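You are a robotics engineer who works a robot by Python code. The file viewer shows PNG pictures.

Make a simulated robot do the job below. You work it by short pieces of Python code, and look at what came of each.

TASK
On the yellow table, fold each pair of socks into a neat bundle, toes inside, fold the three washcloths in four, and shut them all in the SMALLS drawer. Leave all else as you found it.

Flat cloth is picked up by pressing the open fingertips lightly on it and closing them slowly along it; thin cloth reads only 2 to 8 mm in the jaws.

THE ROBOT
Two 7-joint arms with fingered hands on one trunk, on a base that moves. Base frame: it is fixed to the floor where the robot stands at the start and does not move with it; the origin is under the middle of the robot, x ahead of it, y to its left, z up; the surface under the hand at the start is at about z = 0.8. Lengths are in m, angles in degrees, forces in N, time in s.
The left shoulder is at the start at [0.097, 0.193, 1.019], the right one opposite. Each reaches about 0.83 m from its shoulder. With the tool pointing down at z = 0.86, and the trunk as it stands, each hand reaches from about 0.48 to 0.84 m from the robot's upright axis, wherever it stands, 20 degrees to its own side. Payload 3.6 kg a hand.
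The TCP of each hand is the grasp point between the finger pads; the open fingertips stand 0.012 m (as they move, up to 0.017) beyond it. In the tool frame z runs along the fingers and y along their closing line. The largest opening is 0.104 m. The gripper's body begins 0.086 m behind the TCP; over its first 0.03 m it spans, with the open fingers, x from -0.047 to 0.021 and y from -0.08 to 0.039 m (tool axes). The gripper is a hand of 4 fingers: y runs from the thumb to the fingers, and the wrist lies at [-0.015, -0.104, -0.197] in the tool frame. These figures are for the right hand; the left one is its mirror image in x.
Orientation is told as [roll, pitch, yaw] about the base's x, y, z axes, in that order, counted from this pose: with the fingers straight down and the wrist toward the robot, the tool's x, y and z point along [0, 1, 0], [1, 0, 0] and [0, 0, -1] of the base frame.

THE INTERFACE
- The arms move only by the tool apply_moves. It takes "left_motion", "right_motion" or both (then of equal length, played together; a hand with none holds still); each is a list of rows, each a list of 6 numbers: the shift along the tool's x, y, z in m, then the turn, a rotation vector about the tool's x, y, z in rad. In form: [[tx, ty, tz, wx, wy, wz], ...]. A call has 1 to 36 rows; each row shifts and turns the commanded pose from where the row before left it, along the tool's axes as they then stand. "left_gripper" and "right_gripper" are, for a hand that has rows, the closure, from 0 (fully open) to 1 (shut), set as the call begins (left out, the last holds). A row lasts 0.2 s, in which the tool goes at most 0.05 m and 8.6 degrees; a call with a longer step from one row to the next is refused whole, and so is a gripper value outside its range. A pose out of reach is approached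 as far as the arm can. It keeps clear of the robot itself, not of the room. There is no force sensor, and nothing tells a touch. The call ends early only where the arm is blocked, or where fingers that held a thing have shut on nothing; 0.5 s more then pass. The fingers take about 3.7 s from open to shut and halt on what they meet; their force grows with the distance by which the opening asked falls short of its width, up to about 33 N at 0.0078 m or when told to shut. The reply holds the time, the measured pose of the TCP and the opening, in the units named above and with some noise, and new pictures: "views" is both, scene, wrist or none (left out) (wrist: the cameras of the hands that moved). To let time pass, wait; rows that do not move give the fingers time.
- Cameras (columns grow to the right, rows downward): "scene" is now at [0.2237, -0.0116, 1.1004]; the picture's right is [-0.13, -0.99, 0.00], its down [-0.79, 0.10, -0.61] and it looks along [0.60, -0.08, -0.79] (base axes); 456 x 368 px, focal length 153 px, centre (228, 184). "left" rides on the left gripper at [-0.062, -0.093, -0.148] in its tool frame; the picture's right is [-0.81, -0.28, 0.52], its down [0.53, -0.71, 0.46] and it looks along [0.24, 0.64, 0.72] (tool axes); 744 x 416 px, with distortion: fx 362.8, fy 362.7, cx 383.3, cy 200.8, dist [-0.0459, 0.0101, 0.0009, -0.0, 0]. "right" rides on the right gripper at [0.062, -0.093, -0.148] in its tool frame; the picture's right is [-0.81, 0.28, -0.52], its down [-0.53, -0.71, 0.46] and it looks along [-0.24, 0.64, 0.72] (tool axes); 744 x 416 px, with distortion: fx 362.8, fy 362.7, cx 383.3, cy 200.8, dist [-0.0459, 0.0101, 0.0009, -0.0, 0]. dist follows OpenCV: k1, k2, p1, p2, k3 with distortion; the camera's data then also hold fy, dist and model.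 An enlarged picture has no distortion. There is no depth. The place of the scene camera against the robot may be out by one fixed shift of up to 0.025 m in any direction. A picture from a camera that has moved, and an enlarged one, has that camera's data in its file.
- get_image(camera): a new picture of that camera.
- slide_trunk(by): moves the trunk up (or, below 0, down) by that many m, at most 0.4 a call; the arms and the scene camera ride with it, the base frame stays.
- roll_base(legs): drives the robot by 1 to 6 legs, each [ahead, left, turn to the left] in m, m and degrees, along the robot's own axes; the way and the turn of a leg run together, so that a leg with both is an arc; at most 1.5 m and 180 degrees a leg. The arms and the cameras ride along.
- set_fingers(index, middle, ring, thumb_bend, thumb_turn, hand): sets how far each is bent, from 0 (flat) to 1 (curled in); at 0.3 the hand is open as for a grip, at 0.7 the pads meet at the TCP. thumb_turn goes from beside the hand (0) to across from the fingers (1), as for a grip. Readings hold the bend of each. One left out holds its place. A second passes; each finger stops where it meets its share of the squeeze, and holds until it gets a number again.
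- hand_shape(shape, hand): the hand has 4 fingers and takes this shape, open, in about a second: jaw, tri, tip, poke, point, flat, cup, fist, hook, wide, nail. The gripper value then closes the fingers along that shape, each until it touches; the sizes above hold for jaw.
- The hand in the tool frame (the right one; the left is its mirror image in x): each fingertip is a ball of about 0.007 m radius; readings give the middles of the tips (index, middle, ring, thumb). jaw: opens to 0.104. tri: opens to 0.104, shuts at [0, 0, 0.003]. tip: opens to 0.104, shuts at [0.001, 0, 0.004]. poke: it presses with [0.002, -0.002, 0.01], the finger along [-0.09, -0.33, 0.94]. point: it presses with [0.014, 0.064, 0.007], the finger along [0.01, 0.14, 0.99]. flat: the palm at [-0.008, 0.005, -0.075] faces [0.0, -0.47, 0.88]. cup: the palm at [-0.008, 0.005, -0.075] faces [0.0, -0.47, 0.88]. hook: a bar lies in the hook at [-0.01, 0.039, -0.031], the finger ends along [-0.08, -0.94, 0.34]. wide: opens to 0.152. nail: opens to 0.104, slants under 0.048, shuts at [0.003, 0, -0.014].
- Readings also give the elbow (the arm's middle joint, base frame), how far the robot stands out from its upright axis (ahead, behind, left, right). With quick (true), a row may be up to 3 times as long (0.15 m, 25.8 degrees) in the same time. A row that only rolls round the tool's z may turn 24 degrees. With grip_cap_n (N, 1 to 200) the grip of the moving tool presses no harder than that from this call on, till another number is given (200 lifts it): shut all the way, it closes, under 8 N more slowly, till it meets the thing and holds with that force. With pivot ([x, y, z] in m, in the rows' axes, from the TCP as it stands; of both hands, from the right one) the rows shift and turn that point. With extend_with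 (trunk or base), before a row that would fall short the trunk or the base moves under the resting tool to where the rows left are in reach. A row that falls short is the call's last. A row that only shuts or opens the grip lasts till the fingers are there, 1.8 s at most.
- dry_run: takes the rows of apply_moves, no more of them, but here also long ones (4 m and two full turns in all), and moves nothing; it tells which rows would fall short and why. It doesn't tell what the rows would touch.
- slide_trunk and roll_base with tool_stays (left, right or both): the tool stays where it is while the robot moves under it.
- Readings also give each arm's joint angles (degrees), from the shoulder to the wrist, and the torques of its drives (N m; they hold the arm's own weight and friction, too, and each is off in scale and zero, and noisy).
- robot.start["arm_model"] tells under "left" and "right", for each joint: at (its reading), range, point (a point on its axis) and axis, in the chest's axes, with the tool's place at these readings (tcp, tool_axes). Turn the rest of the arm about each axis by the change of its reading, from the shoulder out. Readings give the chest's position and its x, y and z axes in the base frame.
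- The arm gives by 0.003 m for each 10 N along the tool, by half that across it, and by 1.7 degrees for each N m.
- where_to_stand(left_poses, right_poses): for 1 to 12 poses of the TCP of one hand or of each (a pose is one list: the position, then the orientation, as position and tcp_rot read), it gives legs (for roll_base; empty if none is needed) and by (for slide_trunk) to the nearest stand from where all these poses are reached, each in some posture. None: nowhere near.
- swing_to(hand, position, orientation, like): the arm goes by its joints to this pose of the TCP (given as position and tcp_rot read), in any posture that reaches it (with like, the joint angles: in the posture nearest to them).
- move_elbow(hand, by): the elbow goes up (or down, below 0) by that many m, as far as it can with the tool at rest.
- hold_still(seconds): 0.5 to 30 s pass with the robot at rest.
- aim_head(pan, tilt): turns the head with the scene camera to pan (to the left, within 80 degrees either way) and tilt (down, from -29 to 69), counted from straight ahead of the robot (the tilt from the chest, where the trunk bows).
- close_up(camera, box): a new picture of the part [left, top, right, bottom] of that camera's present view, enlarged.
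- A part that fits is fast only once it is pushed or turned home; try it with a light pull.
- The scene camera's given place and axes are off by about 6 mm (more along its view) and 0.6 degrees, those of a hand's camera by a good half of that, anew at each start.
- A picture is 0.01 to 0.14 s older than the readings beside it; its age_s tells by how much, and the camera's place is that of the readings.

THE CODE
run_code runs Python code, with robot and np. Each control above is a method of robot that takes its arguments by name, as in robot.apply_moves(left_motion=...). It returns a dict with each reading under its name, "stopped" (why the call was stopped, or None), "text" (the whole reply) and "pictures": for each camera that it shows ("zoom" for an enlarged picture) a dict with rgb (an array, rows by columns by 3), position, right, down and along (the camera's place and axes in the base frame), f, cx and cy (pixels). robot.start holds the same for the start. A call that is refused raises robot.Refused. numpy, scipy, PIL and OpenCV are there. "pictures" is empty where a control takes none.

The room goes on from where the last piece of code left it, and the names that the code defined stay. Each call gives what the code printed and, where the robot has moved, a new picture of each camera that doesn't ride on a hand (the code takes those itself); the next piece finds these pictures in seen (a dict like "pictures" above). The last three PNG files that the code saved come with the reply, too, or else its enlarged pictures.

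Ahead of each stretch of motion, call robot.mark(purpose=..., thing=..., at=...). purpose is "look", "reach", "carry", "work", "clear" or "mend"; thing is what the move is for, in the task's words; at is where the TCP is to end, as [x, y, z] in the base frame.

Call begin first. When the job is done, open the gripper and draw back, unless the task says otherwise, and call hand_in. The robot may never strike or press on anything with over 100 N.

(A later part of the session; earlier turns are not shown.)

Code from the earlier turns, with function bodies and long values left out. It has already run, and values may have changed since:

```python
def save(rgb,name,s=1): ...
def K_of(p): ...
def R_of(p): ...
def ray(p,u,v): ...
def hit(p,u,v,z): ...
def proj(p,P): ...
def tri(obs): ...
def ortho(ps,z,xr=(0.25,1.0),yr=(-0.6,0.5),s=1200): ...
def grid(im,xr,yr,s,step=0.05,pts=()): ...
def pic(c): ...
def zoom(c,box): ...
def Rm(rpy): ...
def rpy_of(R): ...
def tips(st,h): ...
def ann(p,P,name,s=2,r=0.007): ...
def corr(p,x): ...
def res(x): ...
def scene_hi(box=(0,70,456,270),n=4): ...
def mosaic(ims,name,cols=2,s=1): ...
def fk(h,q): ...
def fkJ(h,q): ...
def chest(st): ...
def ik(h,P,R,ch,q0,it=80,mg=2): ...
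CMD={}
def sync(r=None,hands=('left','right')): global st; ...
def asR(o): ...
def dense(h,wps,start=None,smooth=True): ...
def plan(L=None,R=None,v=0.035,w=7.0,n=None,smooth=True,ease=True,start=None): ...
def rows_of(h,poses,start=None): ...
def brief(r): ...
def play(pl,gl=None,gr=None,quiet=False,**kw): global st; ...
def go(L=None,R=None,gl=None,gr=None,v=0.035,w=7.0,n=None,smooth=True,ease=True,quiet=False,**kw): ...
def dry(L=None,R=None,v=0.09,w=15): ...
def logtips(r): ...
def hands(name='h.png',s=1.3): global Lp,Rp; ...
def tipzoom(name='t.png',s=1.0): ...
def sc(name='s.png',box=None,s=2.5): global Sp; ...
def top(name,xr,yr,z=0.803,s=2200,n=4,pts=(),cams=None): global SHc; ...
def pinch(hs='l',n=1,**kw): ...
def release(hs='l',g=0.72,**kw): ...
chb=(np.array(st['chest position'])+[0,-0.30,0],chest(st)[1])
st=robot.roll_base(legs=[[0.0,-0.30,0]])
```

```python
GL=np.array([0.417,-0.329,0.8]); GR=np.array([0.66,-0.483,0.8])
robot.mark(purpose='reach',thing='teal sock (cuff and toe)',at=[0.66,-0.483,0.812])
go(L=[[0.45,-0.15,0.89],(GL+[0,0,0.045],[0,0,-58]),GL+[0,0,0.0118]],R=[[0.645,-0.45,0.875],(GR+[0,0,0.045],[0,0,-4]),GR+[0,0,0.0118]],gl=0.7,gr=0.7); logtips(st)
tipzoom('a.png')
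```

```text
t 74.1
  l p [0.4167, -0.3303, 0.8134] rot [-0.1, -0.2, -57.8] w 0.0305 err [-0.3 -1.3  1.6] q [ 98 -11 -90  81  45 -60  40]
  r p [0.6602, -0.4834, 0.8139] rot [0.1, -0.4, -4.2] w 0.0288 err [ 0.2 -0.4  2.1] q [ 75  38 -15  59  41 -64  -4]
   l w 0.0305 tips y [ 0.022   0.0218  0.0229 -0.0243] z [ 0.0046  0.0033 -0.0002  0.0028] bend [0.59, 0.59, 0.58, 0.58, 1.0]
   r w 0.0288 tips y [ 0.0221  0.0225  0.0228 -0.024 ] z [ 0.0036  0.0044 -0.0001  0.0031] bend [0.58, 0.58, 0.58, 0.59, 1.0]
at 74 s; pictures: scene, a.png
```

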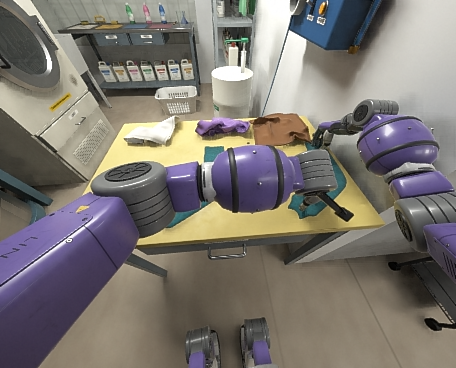

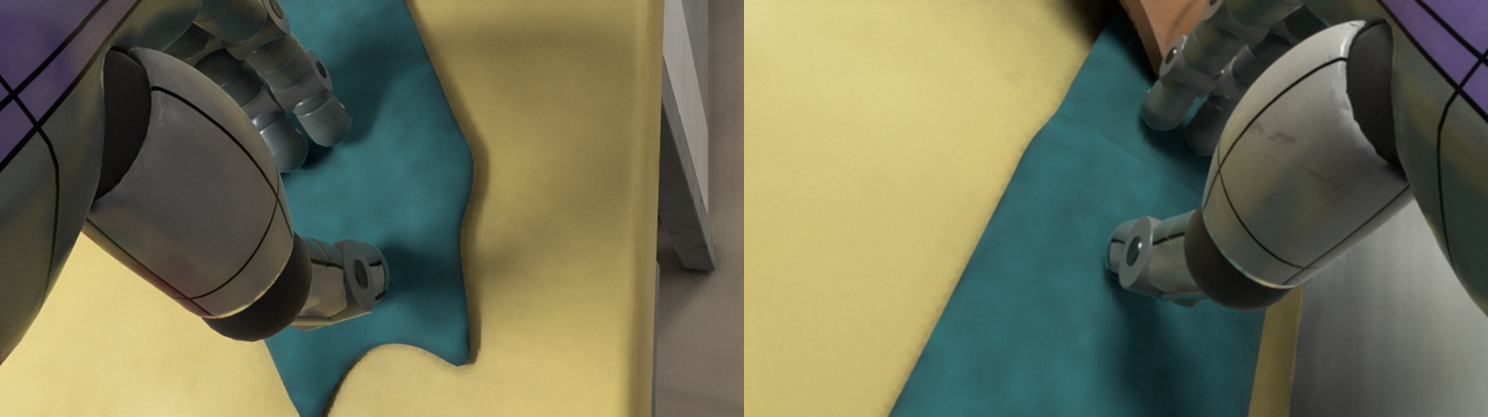

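```python
robot.mark(purpose='carry',thing='teal sock onto its mate',at=[0.67,-0.062,0.818])
pinch('lr')
tipzoom('a.png')
go(L=[GL+[0,0.003,0.04],GL+[0.003,0.05,0.125]],R=[GR+[-0.008,0.003,0.04],GR+[-0.01,0.055,0.125]],v=0.025)
hands(); sc(box=[200,90,400,251],s=2)
```

```text
t 76.4
  l p [0.4167, -0.33, 0.8144] rot [-0.1, -0.3, -57.8] w 0.0000 err [-0.3 -1.   2.6] q [ 98 -11 -90  81  45 -61  40]
  r p [0.6598, -0.4836, 0.8137] rot [0.0, -0.3, -4.2] w 0.0000 err [-0.2 -0.6  1.9] q [ 75  38 -15  60  41 -64  -4]
   l w 0.0 tips y [-0.003   0.006  -0.0001  0.002 ] z [0.0016 0.0051 0.0003 0.0013] bend [0.72, 0.7, 0.72, 0.7, 1.0]
   r w 0.0 tips y [ 0.0039  0.0036  0.     -0.01  ] z [0.004  0.0044 0.0012 0.0026] bend [0.69, 0.71, 0.72, 0.69, 1.0]
t 78.3
  l p [0.4199, -0.2795, 0.9252] rot [-0.1, -0.1, -57.7] w 0.0000 err [-0.1 -0.5  0.2] q [115  -1 -86  97  60 -66  44]
  r p [0.6501, -0.4294, 0.9249] rot [0.0, -0.2, -4.3] w 0.0000 err [ 0.1 -1.4 -0.1] q [ 81  40 -16  78  39 -83   8]
at 79 s; pictures: scene, a.png, h.png, s.png
```

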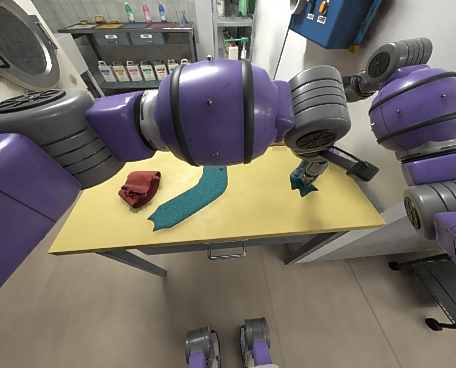

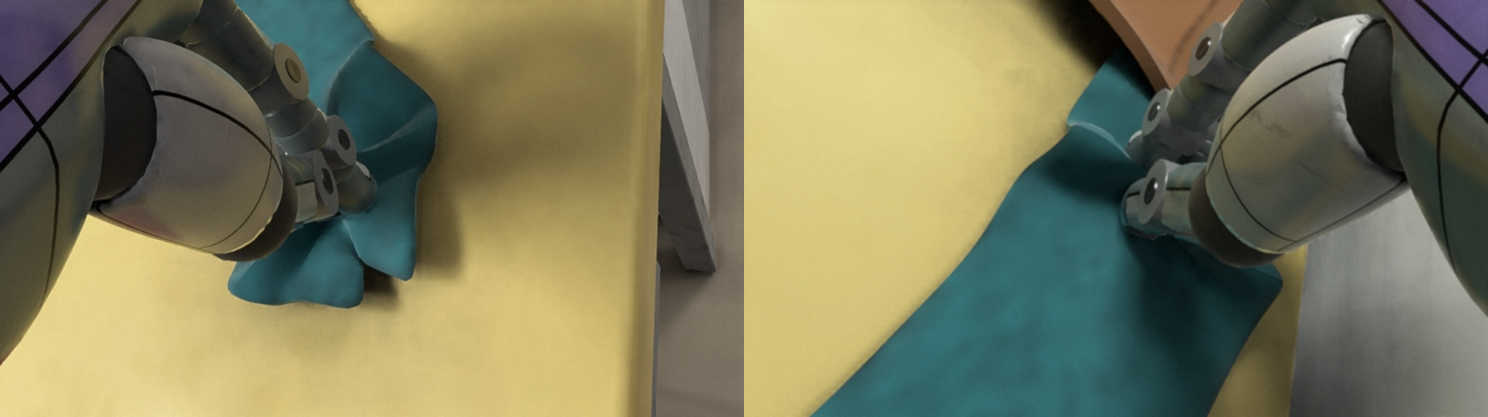

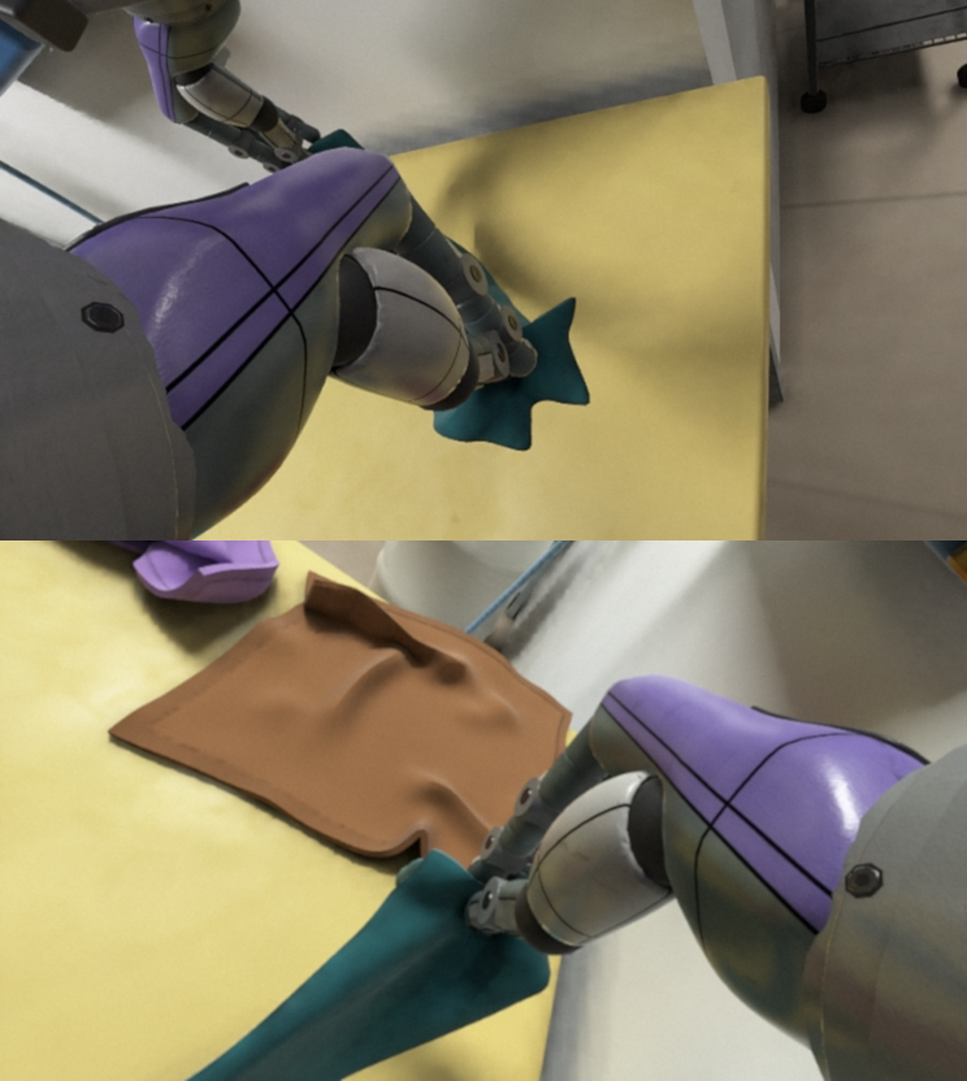

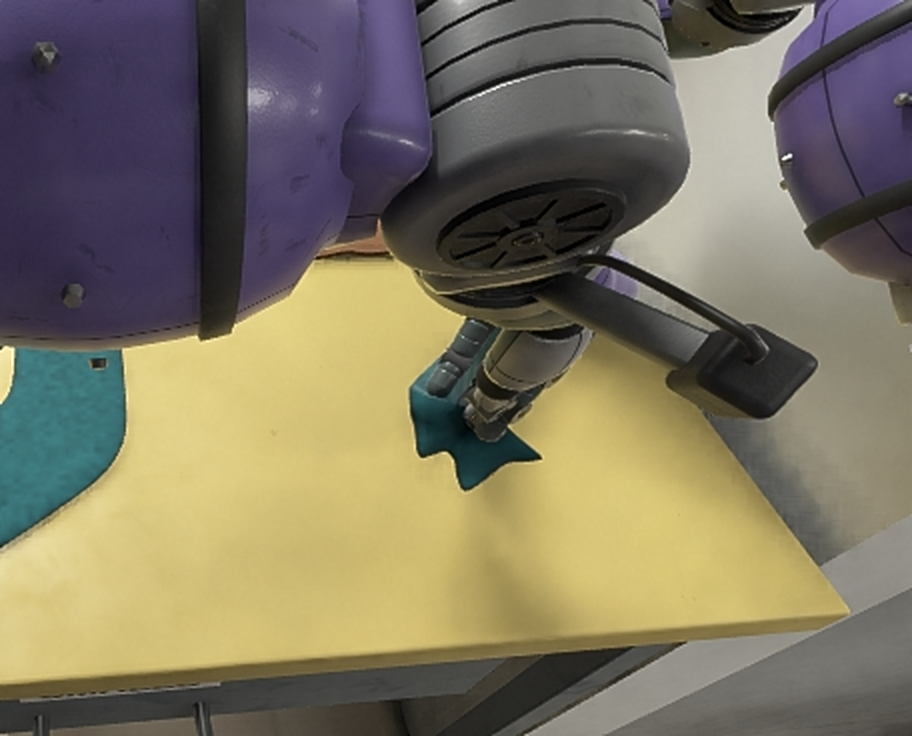

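```python
TL=GL+[0.014,0.421,0]; TR=GR+[0.021,0.421,0]; nn=np.array([-0.525,-0.851,0]); fd=np.array([0.53,-0.848,0])
go(L=[TL+nn*0.07+[0,-0.06,0.125],TL+nn*0.062+[0,0,0.085]+fd*0.003],R=[TR+nn*0.07+[-0.003,-0.06,0.125],TR+nn*0.062+[-0.004,0,0.085]],v=0.035,quiet=True)
sc('a.png',box=[140,120,280,233],s=1.5)
go(L=[TL+nn*0.025+[0,0,0.048]+fd*0.007,TL+[0,0,0.018]+fd*0.008],R=[TR+nn*0.025+[-0.008,0,0.048],TR+[-0.008,0,0.018]],v=0.018)
hands(); sc(box=[140,120,280,233],s=2)
```

```text
t 83.7
  l p [0.435, 0.0842, 0.8183] rot [0.1, 0.1, -57.8] w 0.0000 err [-0.2 -1.   0.3] q [102  64 -91 123  71 -42   3]
  r p [0.6734, -0.0629, 0.819] rot [0.1, -0.3, -4.2] w 0.0000 err [ 0.4 -0.9  1. ] q [ 83   3 -43  67  11 -79  43]
at 84 s; pictures: scene, a.png, h.png, s.png
```

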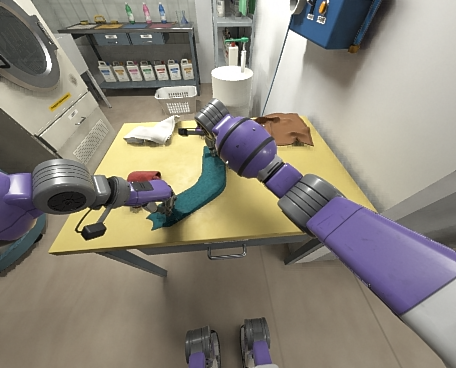

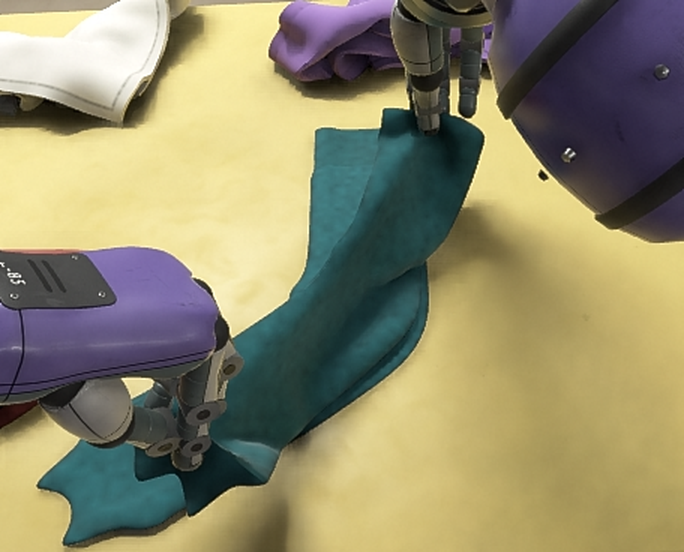

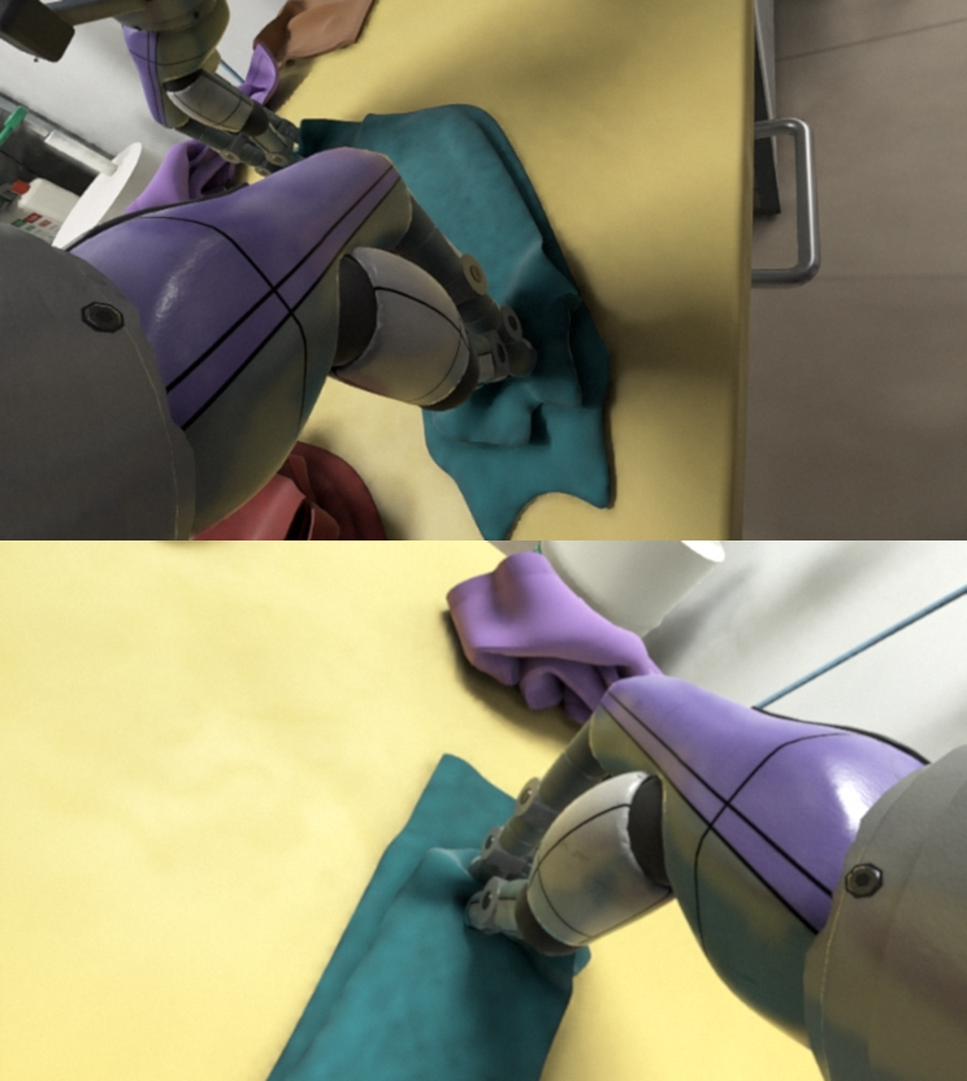

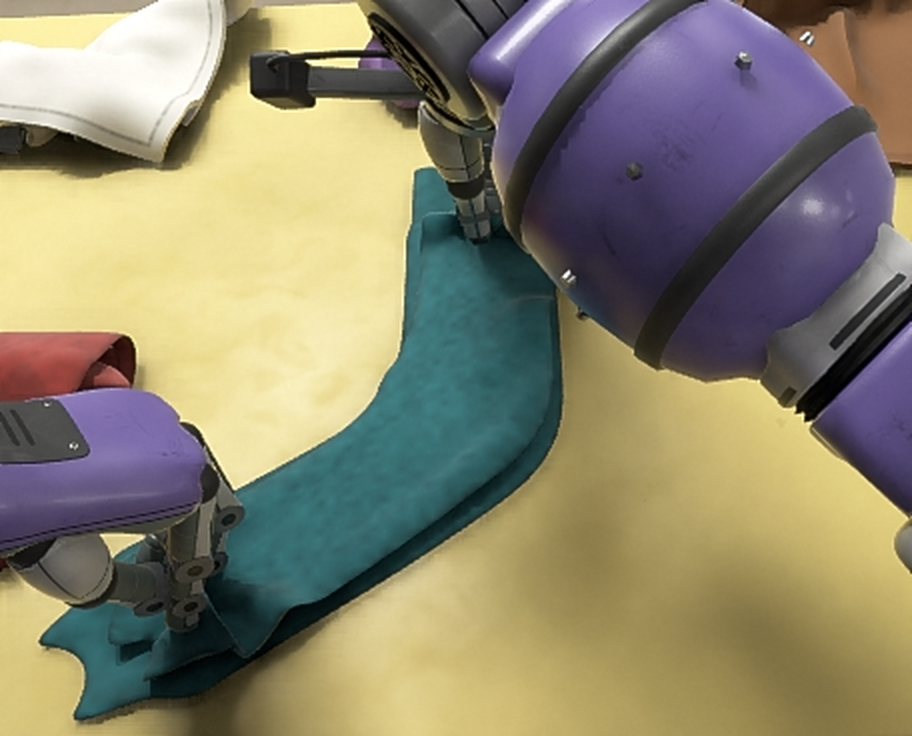

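```python
mosaic([zoom('right',[290,150,490,350])['rgb'],zoom('left',[170,60,330,150])['rgb']],'a.png',1,1.5)
```

```text
at 84 s; pictures: a.png
```

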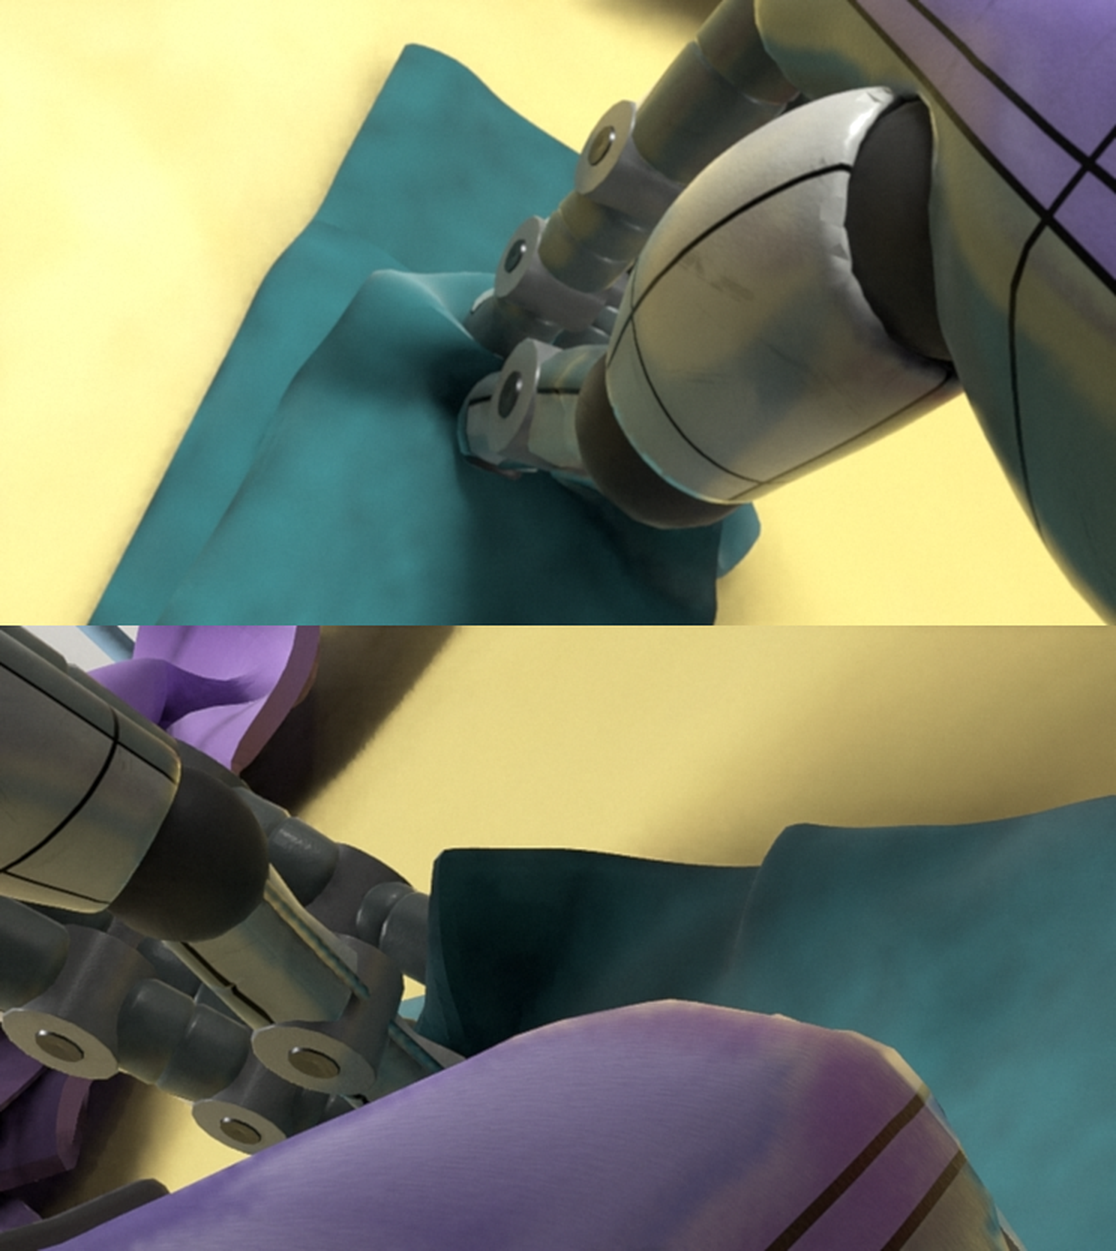

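```python
robot.mark(purpose='clear',thing='teal sock',at=[0.66,-0.2,0.9])
go(L=[CMD['left'][0]+[-0.002,0.003,-0.002]],R=[CMD['right'][0]+[0.004,0.002,-0.002]],n=1,quiet=True)
release('lr',0.6)
go(L=[CMD['left'][0]+[0,0,0.02],[0.425,0.10,0.86]],R=[CMD['right'][0]+[0,0,0.04],[0.66,-0.22,0.9]],gl=0.6,gr=0.6)
hands(); sc(box=[140,120,280,233],s=2); top('o.png',(0.35,0.8),(-0.2,0.22))
```

```text
t 85.8
  l p [0.433, 0.0876, 0.8162] rot [0.1, 0.1, -57.8] w 0.0479 err [-0.2 -0.6  0.2] q [101  65 -91 123  71 -42   3]
  r p [0.6774, -0.0609, 0.8161] rot [0.0, -0.2, -4.2] w 0.0420 err [ 0.4 -0.9  0.1] q [ 84   2 -43  65  11 -78  43]
   l w 0.0479 tips y [ 0.0321  0.0328  0.0276 -0.0292] z [ 0.0035  0.0036 -0.0003  0.0026] bend [0.51, 0.5, 0.54, 0.53, 1.0]
   r w 0.042 tips y [ 0.0292  0.0319  0.0282 -0.0209] z [0.004  0.0038 0.0001 0.0016] bend [0.53, 0.51, 0.54, 0.58, 1.0]
t 88.2
  l p [0.4256, 0.0993, 0.8601] rot [0.1, 0.1, -57.8] w 0.0414 err [ 0.6 -0.7  0.1] q [105  69 -88 127  78 -47   1]
  r p [0.6606, -0.2203, 0.9004] rot [0.1, -0.2, -4.2] w 0.0417 err [ 0.6 -0.3  0.4] q [ 82  22 -31  86  24 -89  31]
at 88 s; pictures: scene, h.png, s.png, o.png
```

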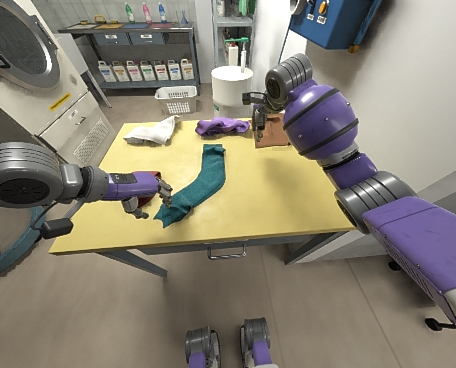

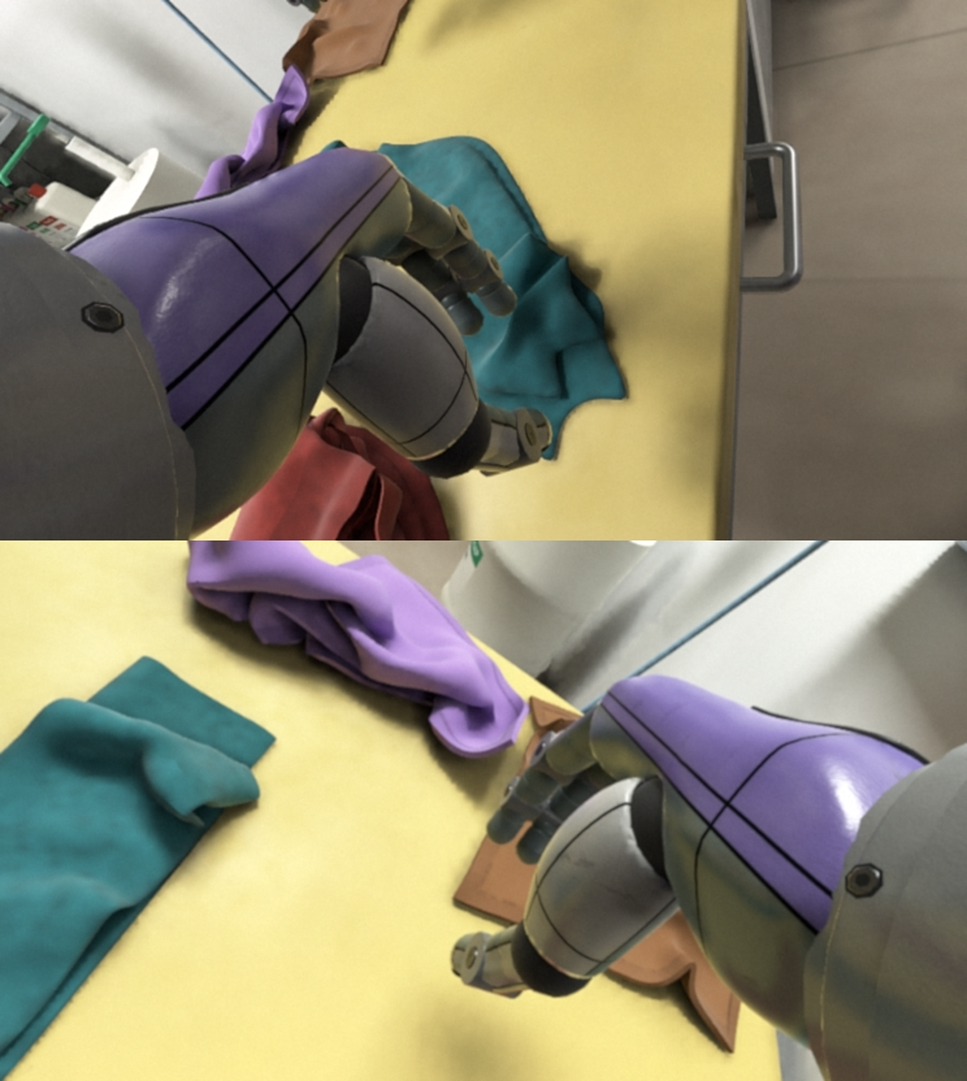

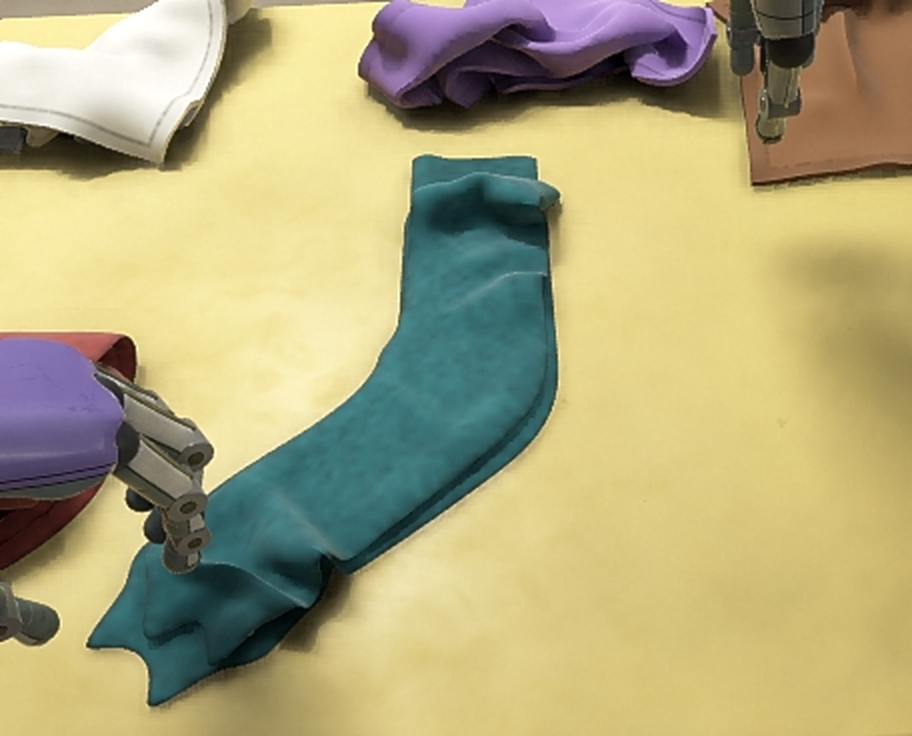

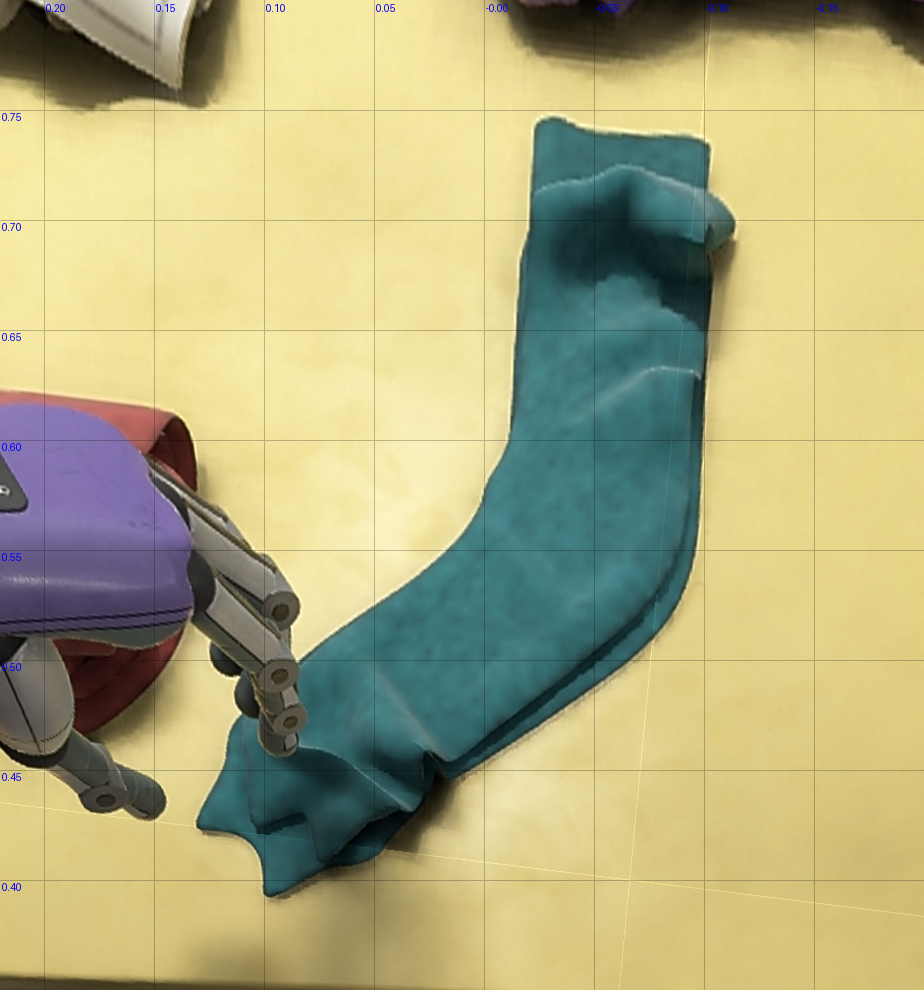

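```python
H=np.array([0.553,-0.053,0.8]); fd=np.array([0.59,-0.806,0]); G=np.array([0.433,0.078,0.8])
robot.mark(purpose='reach',thing='teal socks: toes',at=[0.433,0.078,0.812])
go(L=[(G+[0,0.003,0.03],[0,-2.5,-54]),G+[0,0,0.0115]],gl=0.63,v=0.022); logtips(st)
a=zoom('left',[260,170,560,400])['rgb']
robot.mark(purpose='work',thing='teal socks: fold the toes in',at=[0.565,-0.04,0.828])
pinch('l')
b=zoom('left',[260,170,560,400])['rgb']; mosaic([a,b],'a.png')
go(L=[G+fd*0.015+[0,0,0.05],(H-fd*0.105+[0,0,0.085],[0,0,-52])],R=[[0.66,-0.24,0.9],[0.66,-0.26,0.9]],v=0.02)
sc(box=[140,130,260,227],s=2); hands()
```

```text
t 89.5
  l p [0.4333, 0.0772, 0.8143] rot [0.2, -2.9, -53.9] w 0.0377 err [ 0.3 -0.8  2.8] q [ 97  65 -89 125  62 -40  12]
  r p [0.6604, -0.2203, 0.9004] rot [0.1, -0.2, -4.2] w 0.0417 err [ 0.4 -0.3  0.4] q [ 82  22 -31  86  24 -89  31]
   l w 0.0377 tips y [ 0.0256  0.0265  0.0276 -0.0281] z [0.0025 0.0038 0.0002 0.0034] bend [0.56, 0.56, 0.55, 0.56, 1.0]
   r w 0.0417 tips y [ 0.0278  0.0271  0.0287 -0.029 ] z [0.0044 0.0046 0.0005 0.0026] bend [0.54, 0.54, 0.54, 0.54, 1.0]
t 91.7
  l p [0.4339, 0.076, 0.8153] rot [0.2, -3.1, -54.0] w 0.0000 err [ 0.9 -2.   3.8] q [ 97  65 -89 125  62 -40  12]
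  r p [0.6601, -0.2207, 0.9003] rot [0.1, -0.2, -4.2] w 0.0417 err [ 0.1 -0.7  0.3] q [ 82  22 -31  86  24 -89  31]
   l w 0.0 tips y [ 0.0066  0.0072  0.     -0.0053] z [0.004  0.0053 0.0007 0.0033] bend [0.69, 0.69, 0.71, 0.7, 1.0]
   r w 0.0417 tips y [ 0.0278  0.0271  0.0287 -0.029 ] z [0.0044 0.0046 0.0005 0.0026] bend [0.54, 0.54, 0.54, 0.54, 1.0]
t 93.9
  l p [0.4907, 0.0302, 0.8851] rot [0.1, -0.1, -52.2] w 0.0000 err [-0.4 -1.4  0.1] q [109  52 -85 117  72 -53  15]
  r p [0.6607, -0.2614, 0.9003] rot [0.1, -0.2, -4.2] w 0.0417 err [ 0.7 -1.4  0.3] q [ 81  26 -28  86  27 -88  27]
at 94 s; pictures: scene, a.png, s.png, h.png
```

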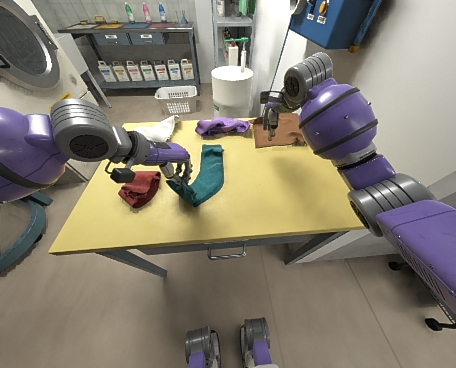

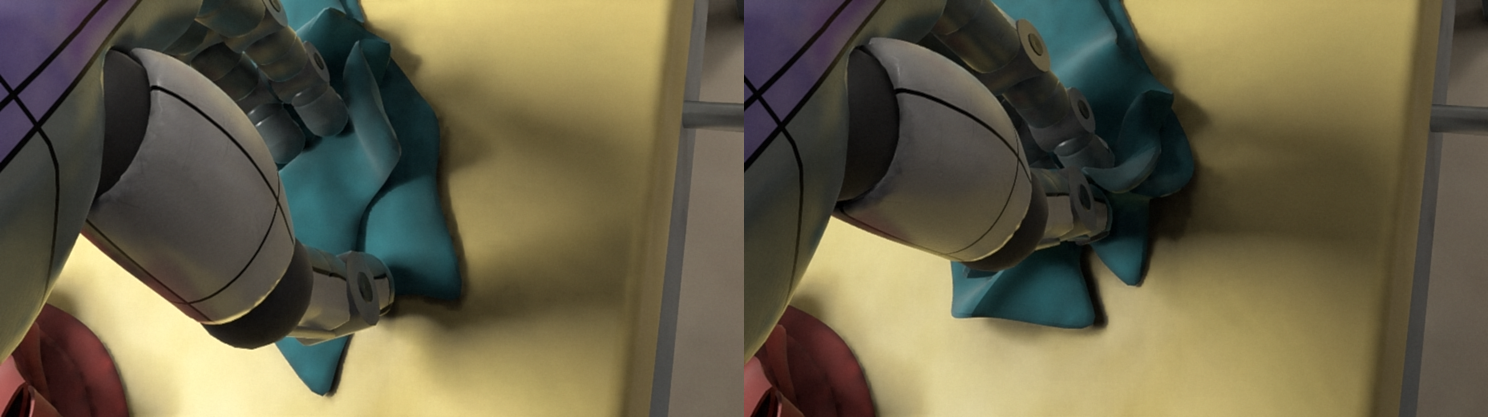

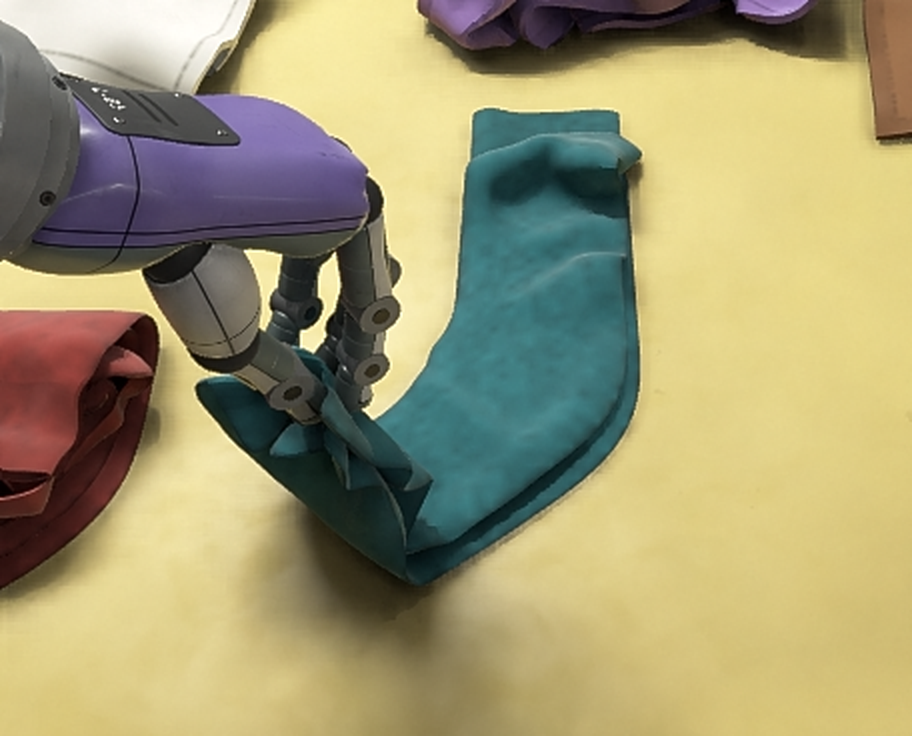

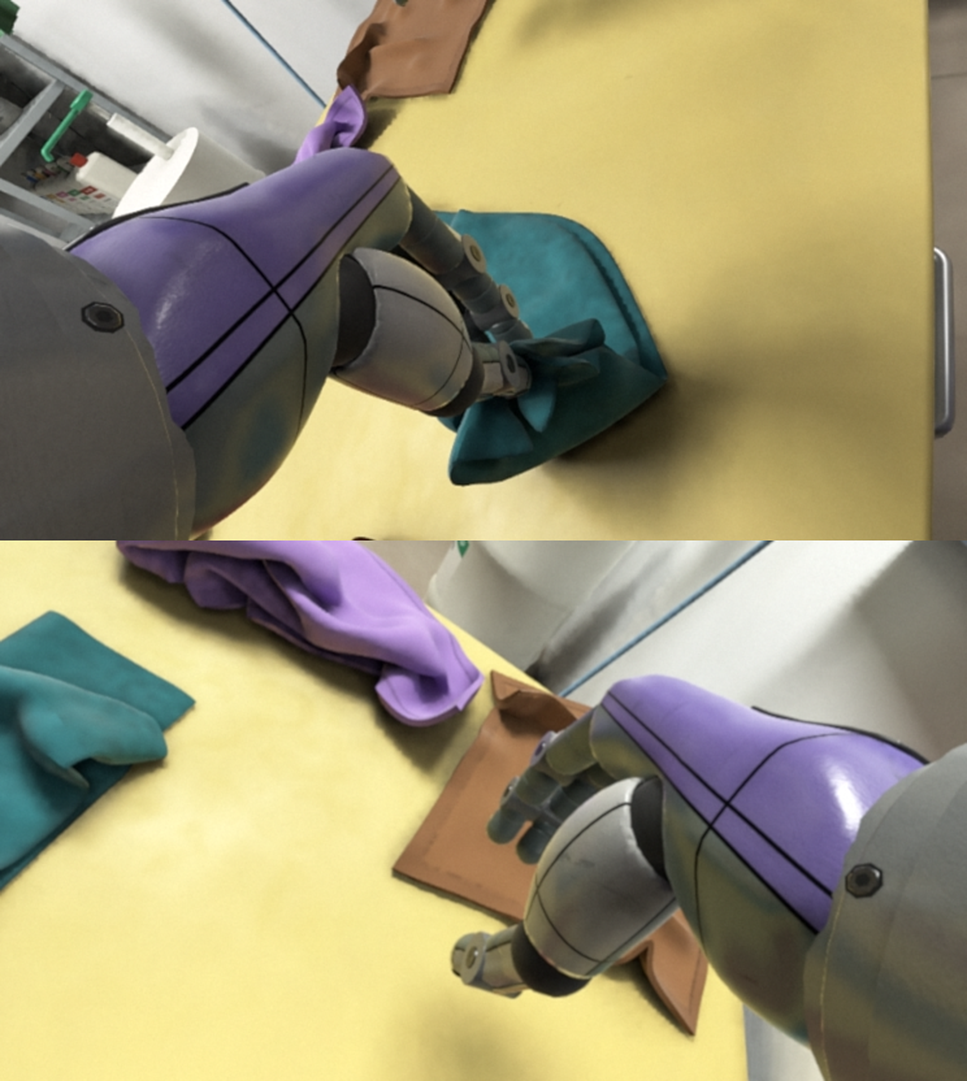

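```python
go(L=[[0.522,-0.005,0.895],([0.556,-0.032,0.862],[0,14,-35]),([0.572,-0.043,0.828],[0,20,-28])],v=0.02)
sc(box=[160,125,270,214],s=2); hands()
```

```text
t 96.1
  l p [0.5719, -0.0436, 0.8288] rot [-0.1, 19.7, -28.1] w 0.0000 err [-0.1 -0.6  0.8] q [111  19 -90  77  72 -70  32]
  r p [0.6606, -0.2609, 0.8999] rot [0.1, -0.2, -4.2] w 0.0417 err [ 0.6 -0.9 -0.1] q [ 81  26 -28  86  27 -88  27]
at 96 s; pictures: scene, s.png, h.png
```

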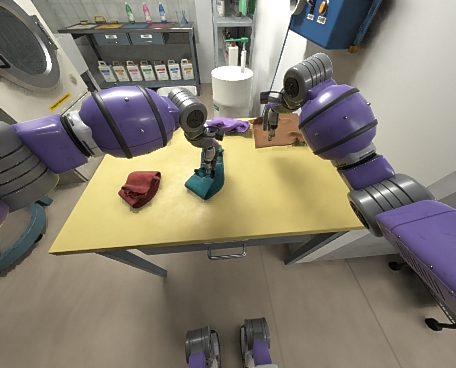

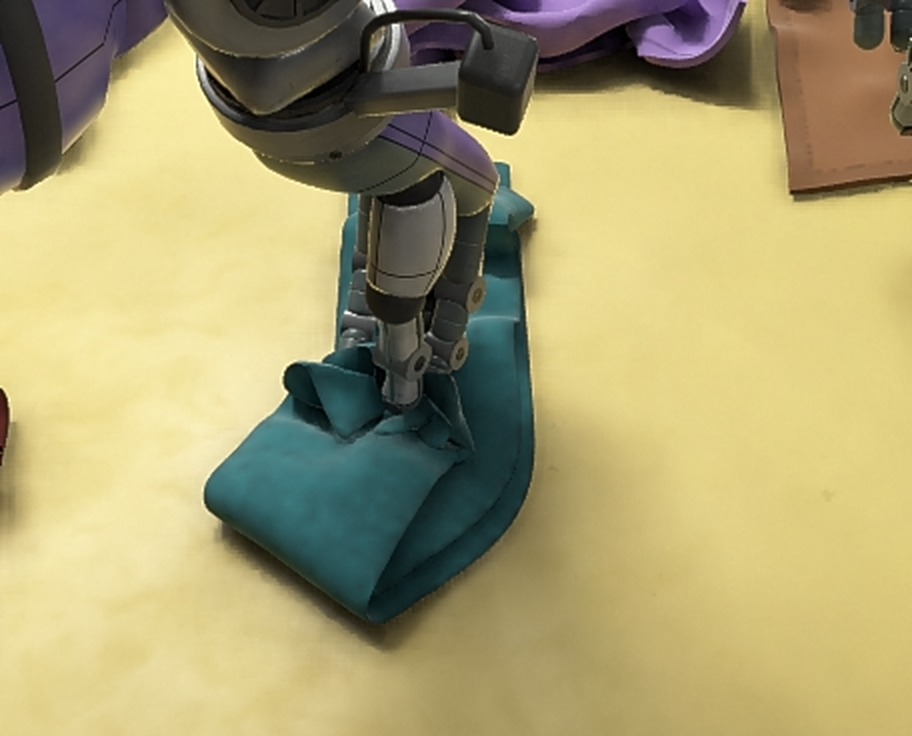

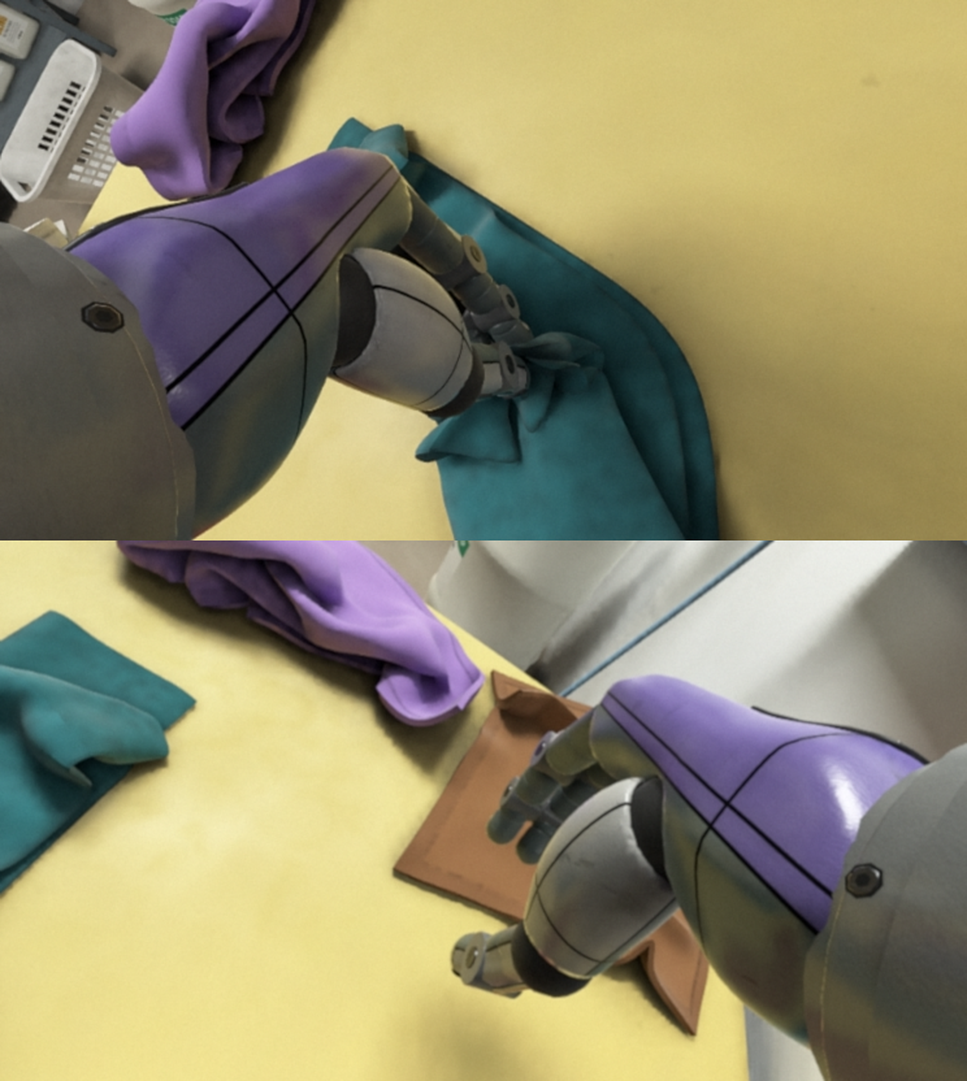

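```python
go(L=[([0.577,-0.057,0.827],[0,16,-26])],n=2,quiet=True)
robot.mark(purpose='clear',thing='teal socks: toes',at=[0.52,0.14,0.92])
release('l',0.8)
go(L=[([0.605,-0.066,0.831],[0,10,-26]),([0.612,-0.066,0.865],[0,8,-26]),[0.57,0.04,0.91],([0.52,0.14,0.92],[0,0,-30])],R=[[0.66,-0.26,0.9],[0.662,-0.255,0.9],[0.675,-0.2,0.895],[0.695,-0.13,0.885]],v=0.028,gr=0.62)
sc(box=[165,130,265,211],s=2); top('o.png',(0.42,0.8),(-0.18,0.12),z=0.808,s=2800)
hands()
```

```text
t 99.2
  l p [0.5776, -0.0571, 0.8268] rot [0.0, 16.1, -25.9] w 0.0224 err [ 0.6 -0.1 -0.2] q [111  18 -92  78  69 -67  38]
  r p [0.6607, -0.261, 0.8998] rot [0.1, -0.2, -4.2] w 0.0417 err [ 0.7 -1.  -0.2] q [ 81  26 -28  86  27 -88  27]
   l w 0.0224 tips y [ 0.0181  0.0179  0.0178 -0.019 ] z [0.0036 0.0033 0.0006 0.0028] bend [0.62, 0.62, 0.62, 0.61, 1.0]
   r w 0.0417 tips y [ 0.0278  0.0271  0.0287 -0.029 ] z [0.0044 0.0046 0.0005 0.0026] bend [0.54, 0.54, 0.54, 0.54, 1.0]
t 102.1
  l p [0.5199, 0.1399, 0.9198] rot [-0.2, 0.0, -29.8] w 0.0223 err [-0.1 -0.1 -0.2] q [114  65 -84 116  72 -57  26]
  r p [0.6956, -0.1311, 0.8853] rot [0.0, -0.2, -4.2] w 0.0401 err [ 0.6 -1.1  0.3] q [ 89  10 -38  70  18 -84  35]
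at 102 s; pictures: scene, s.png, o.png, h.png
```

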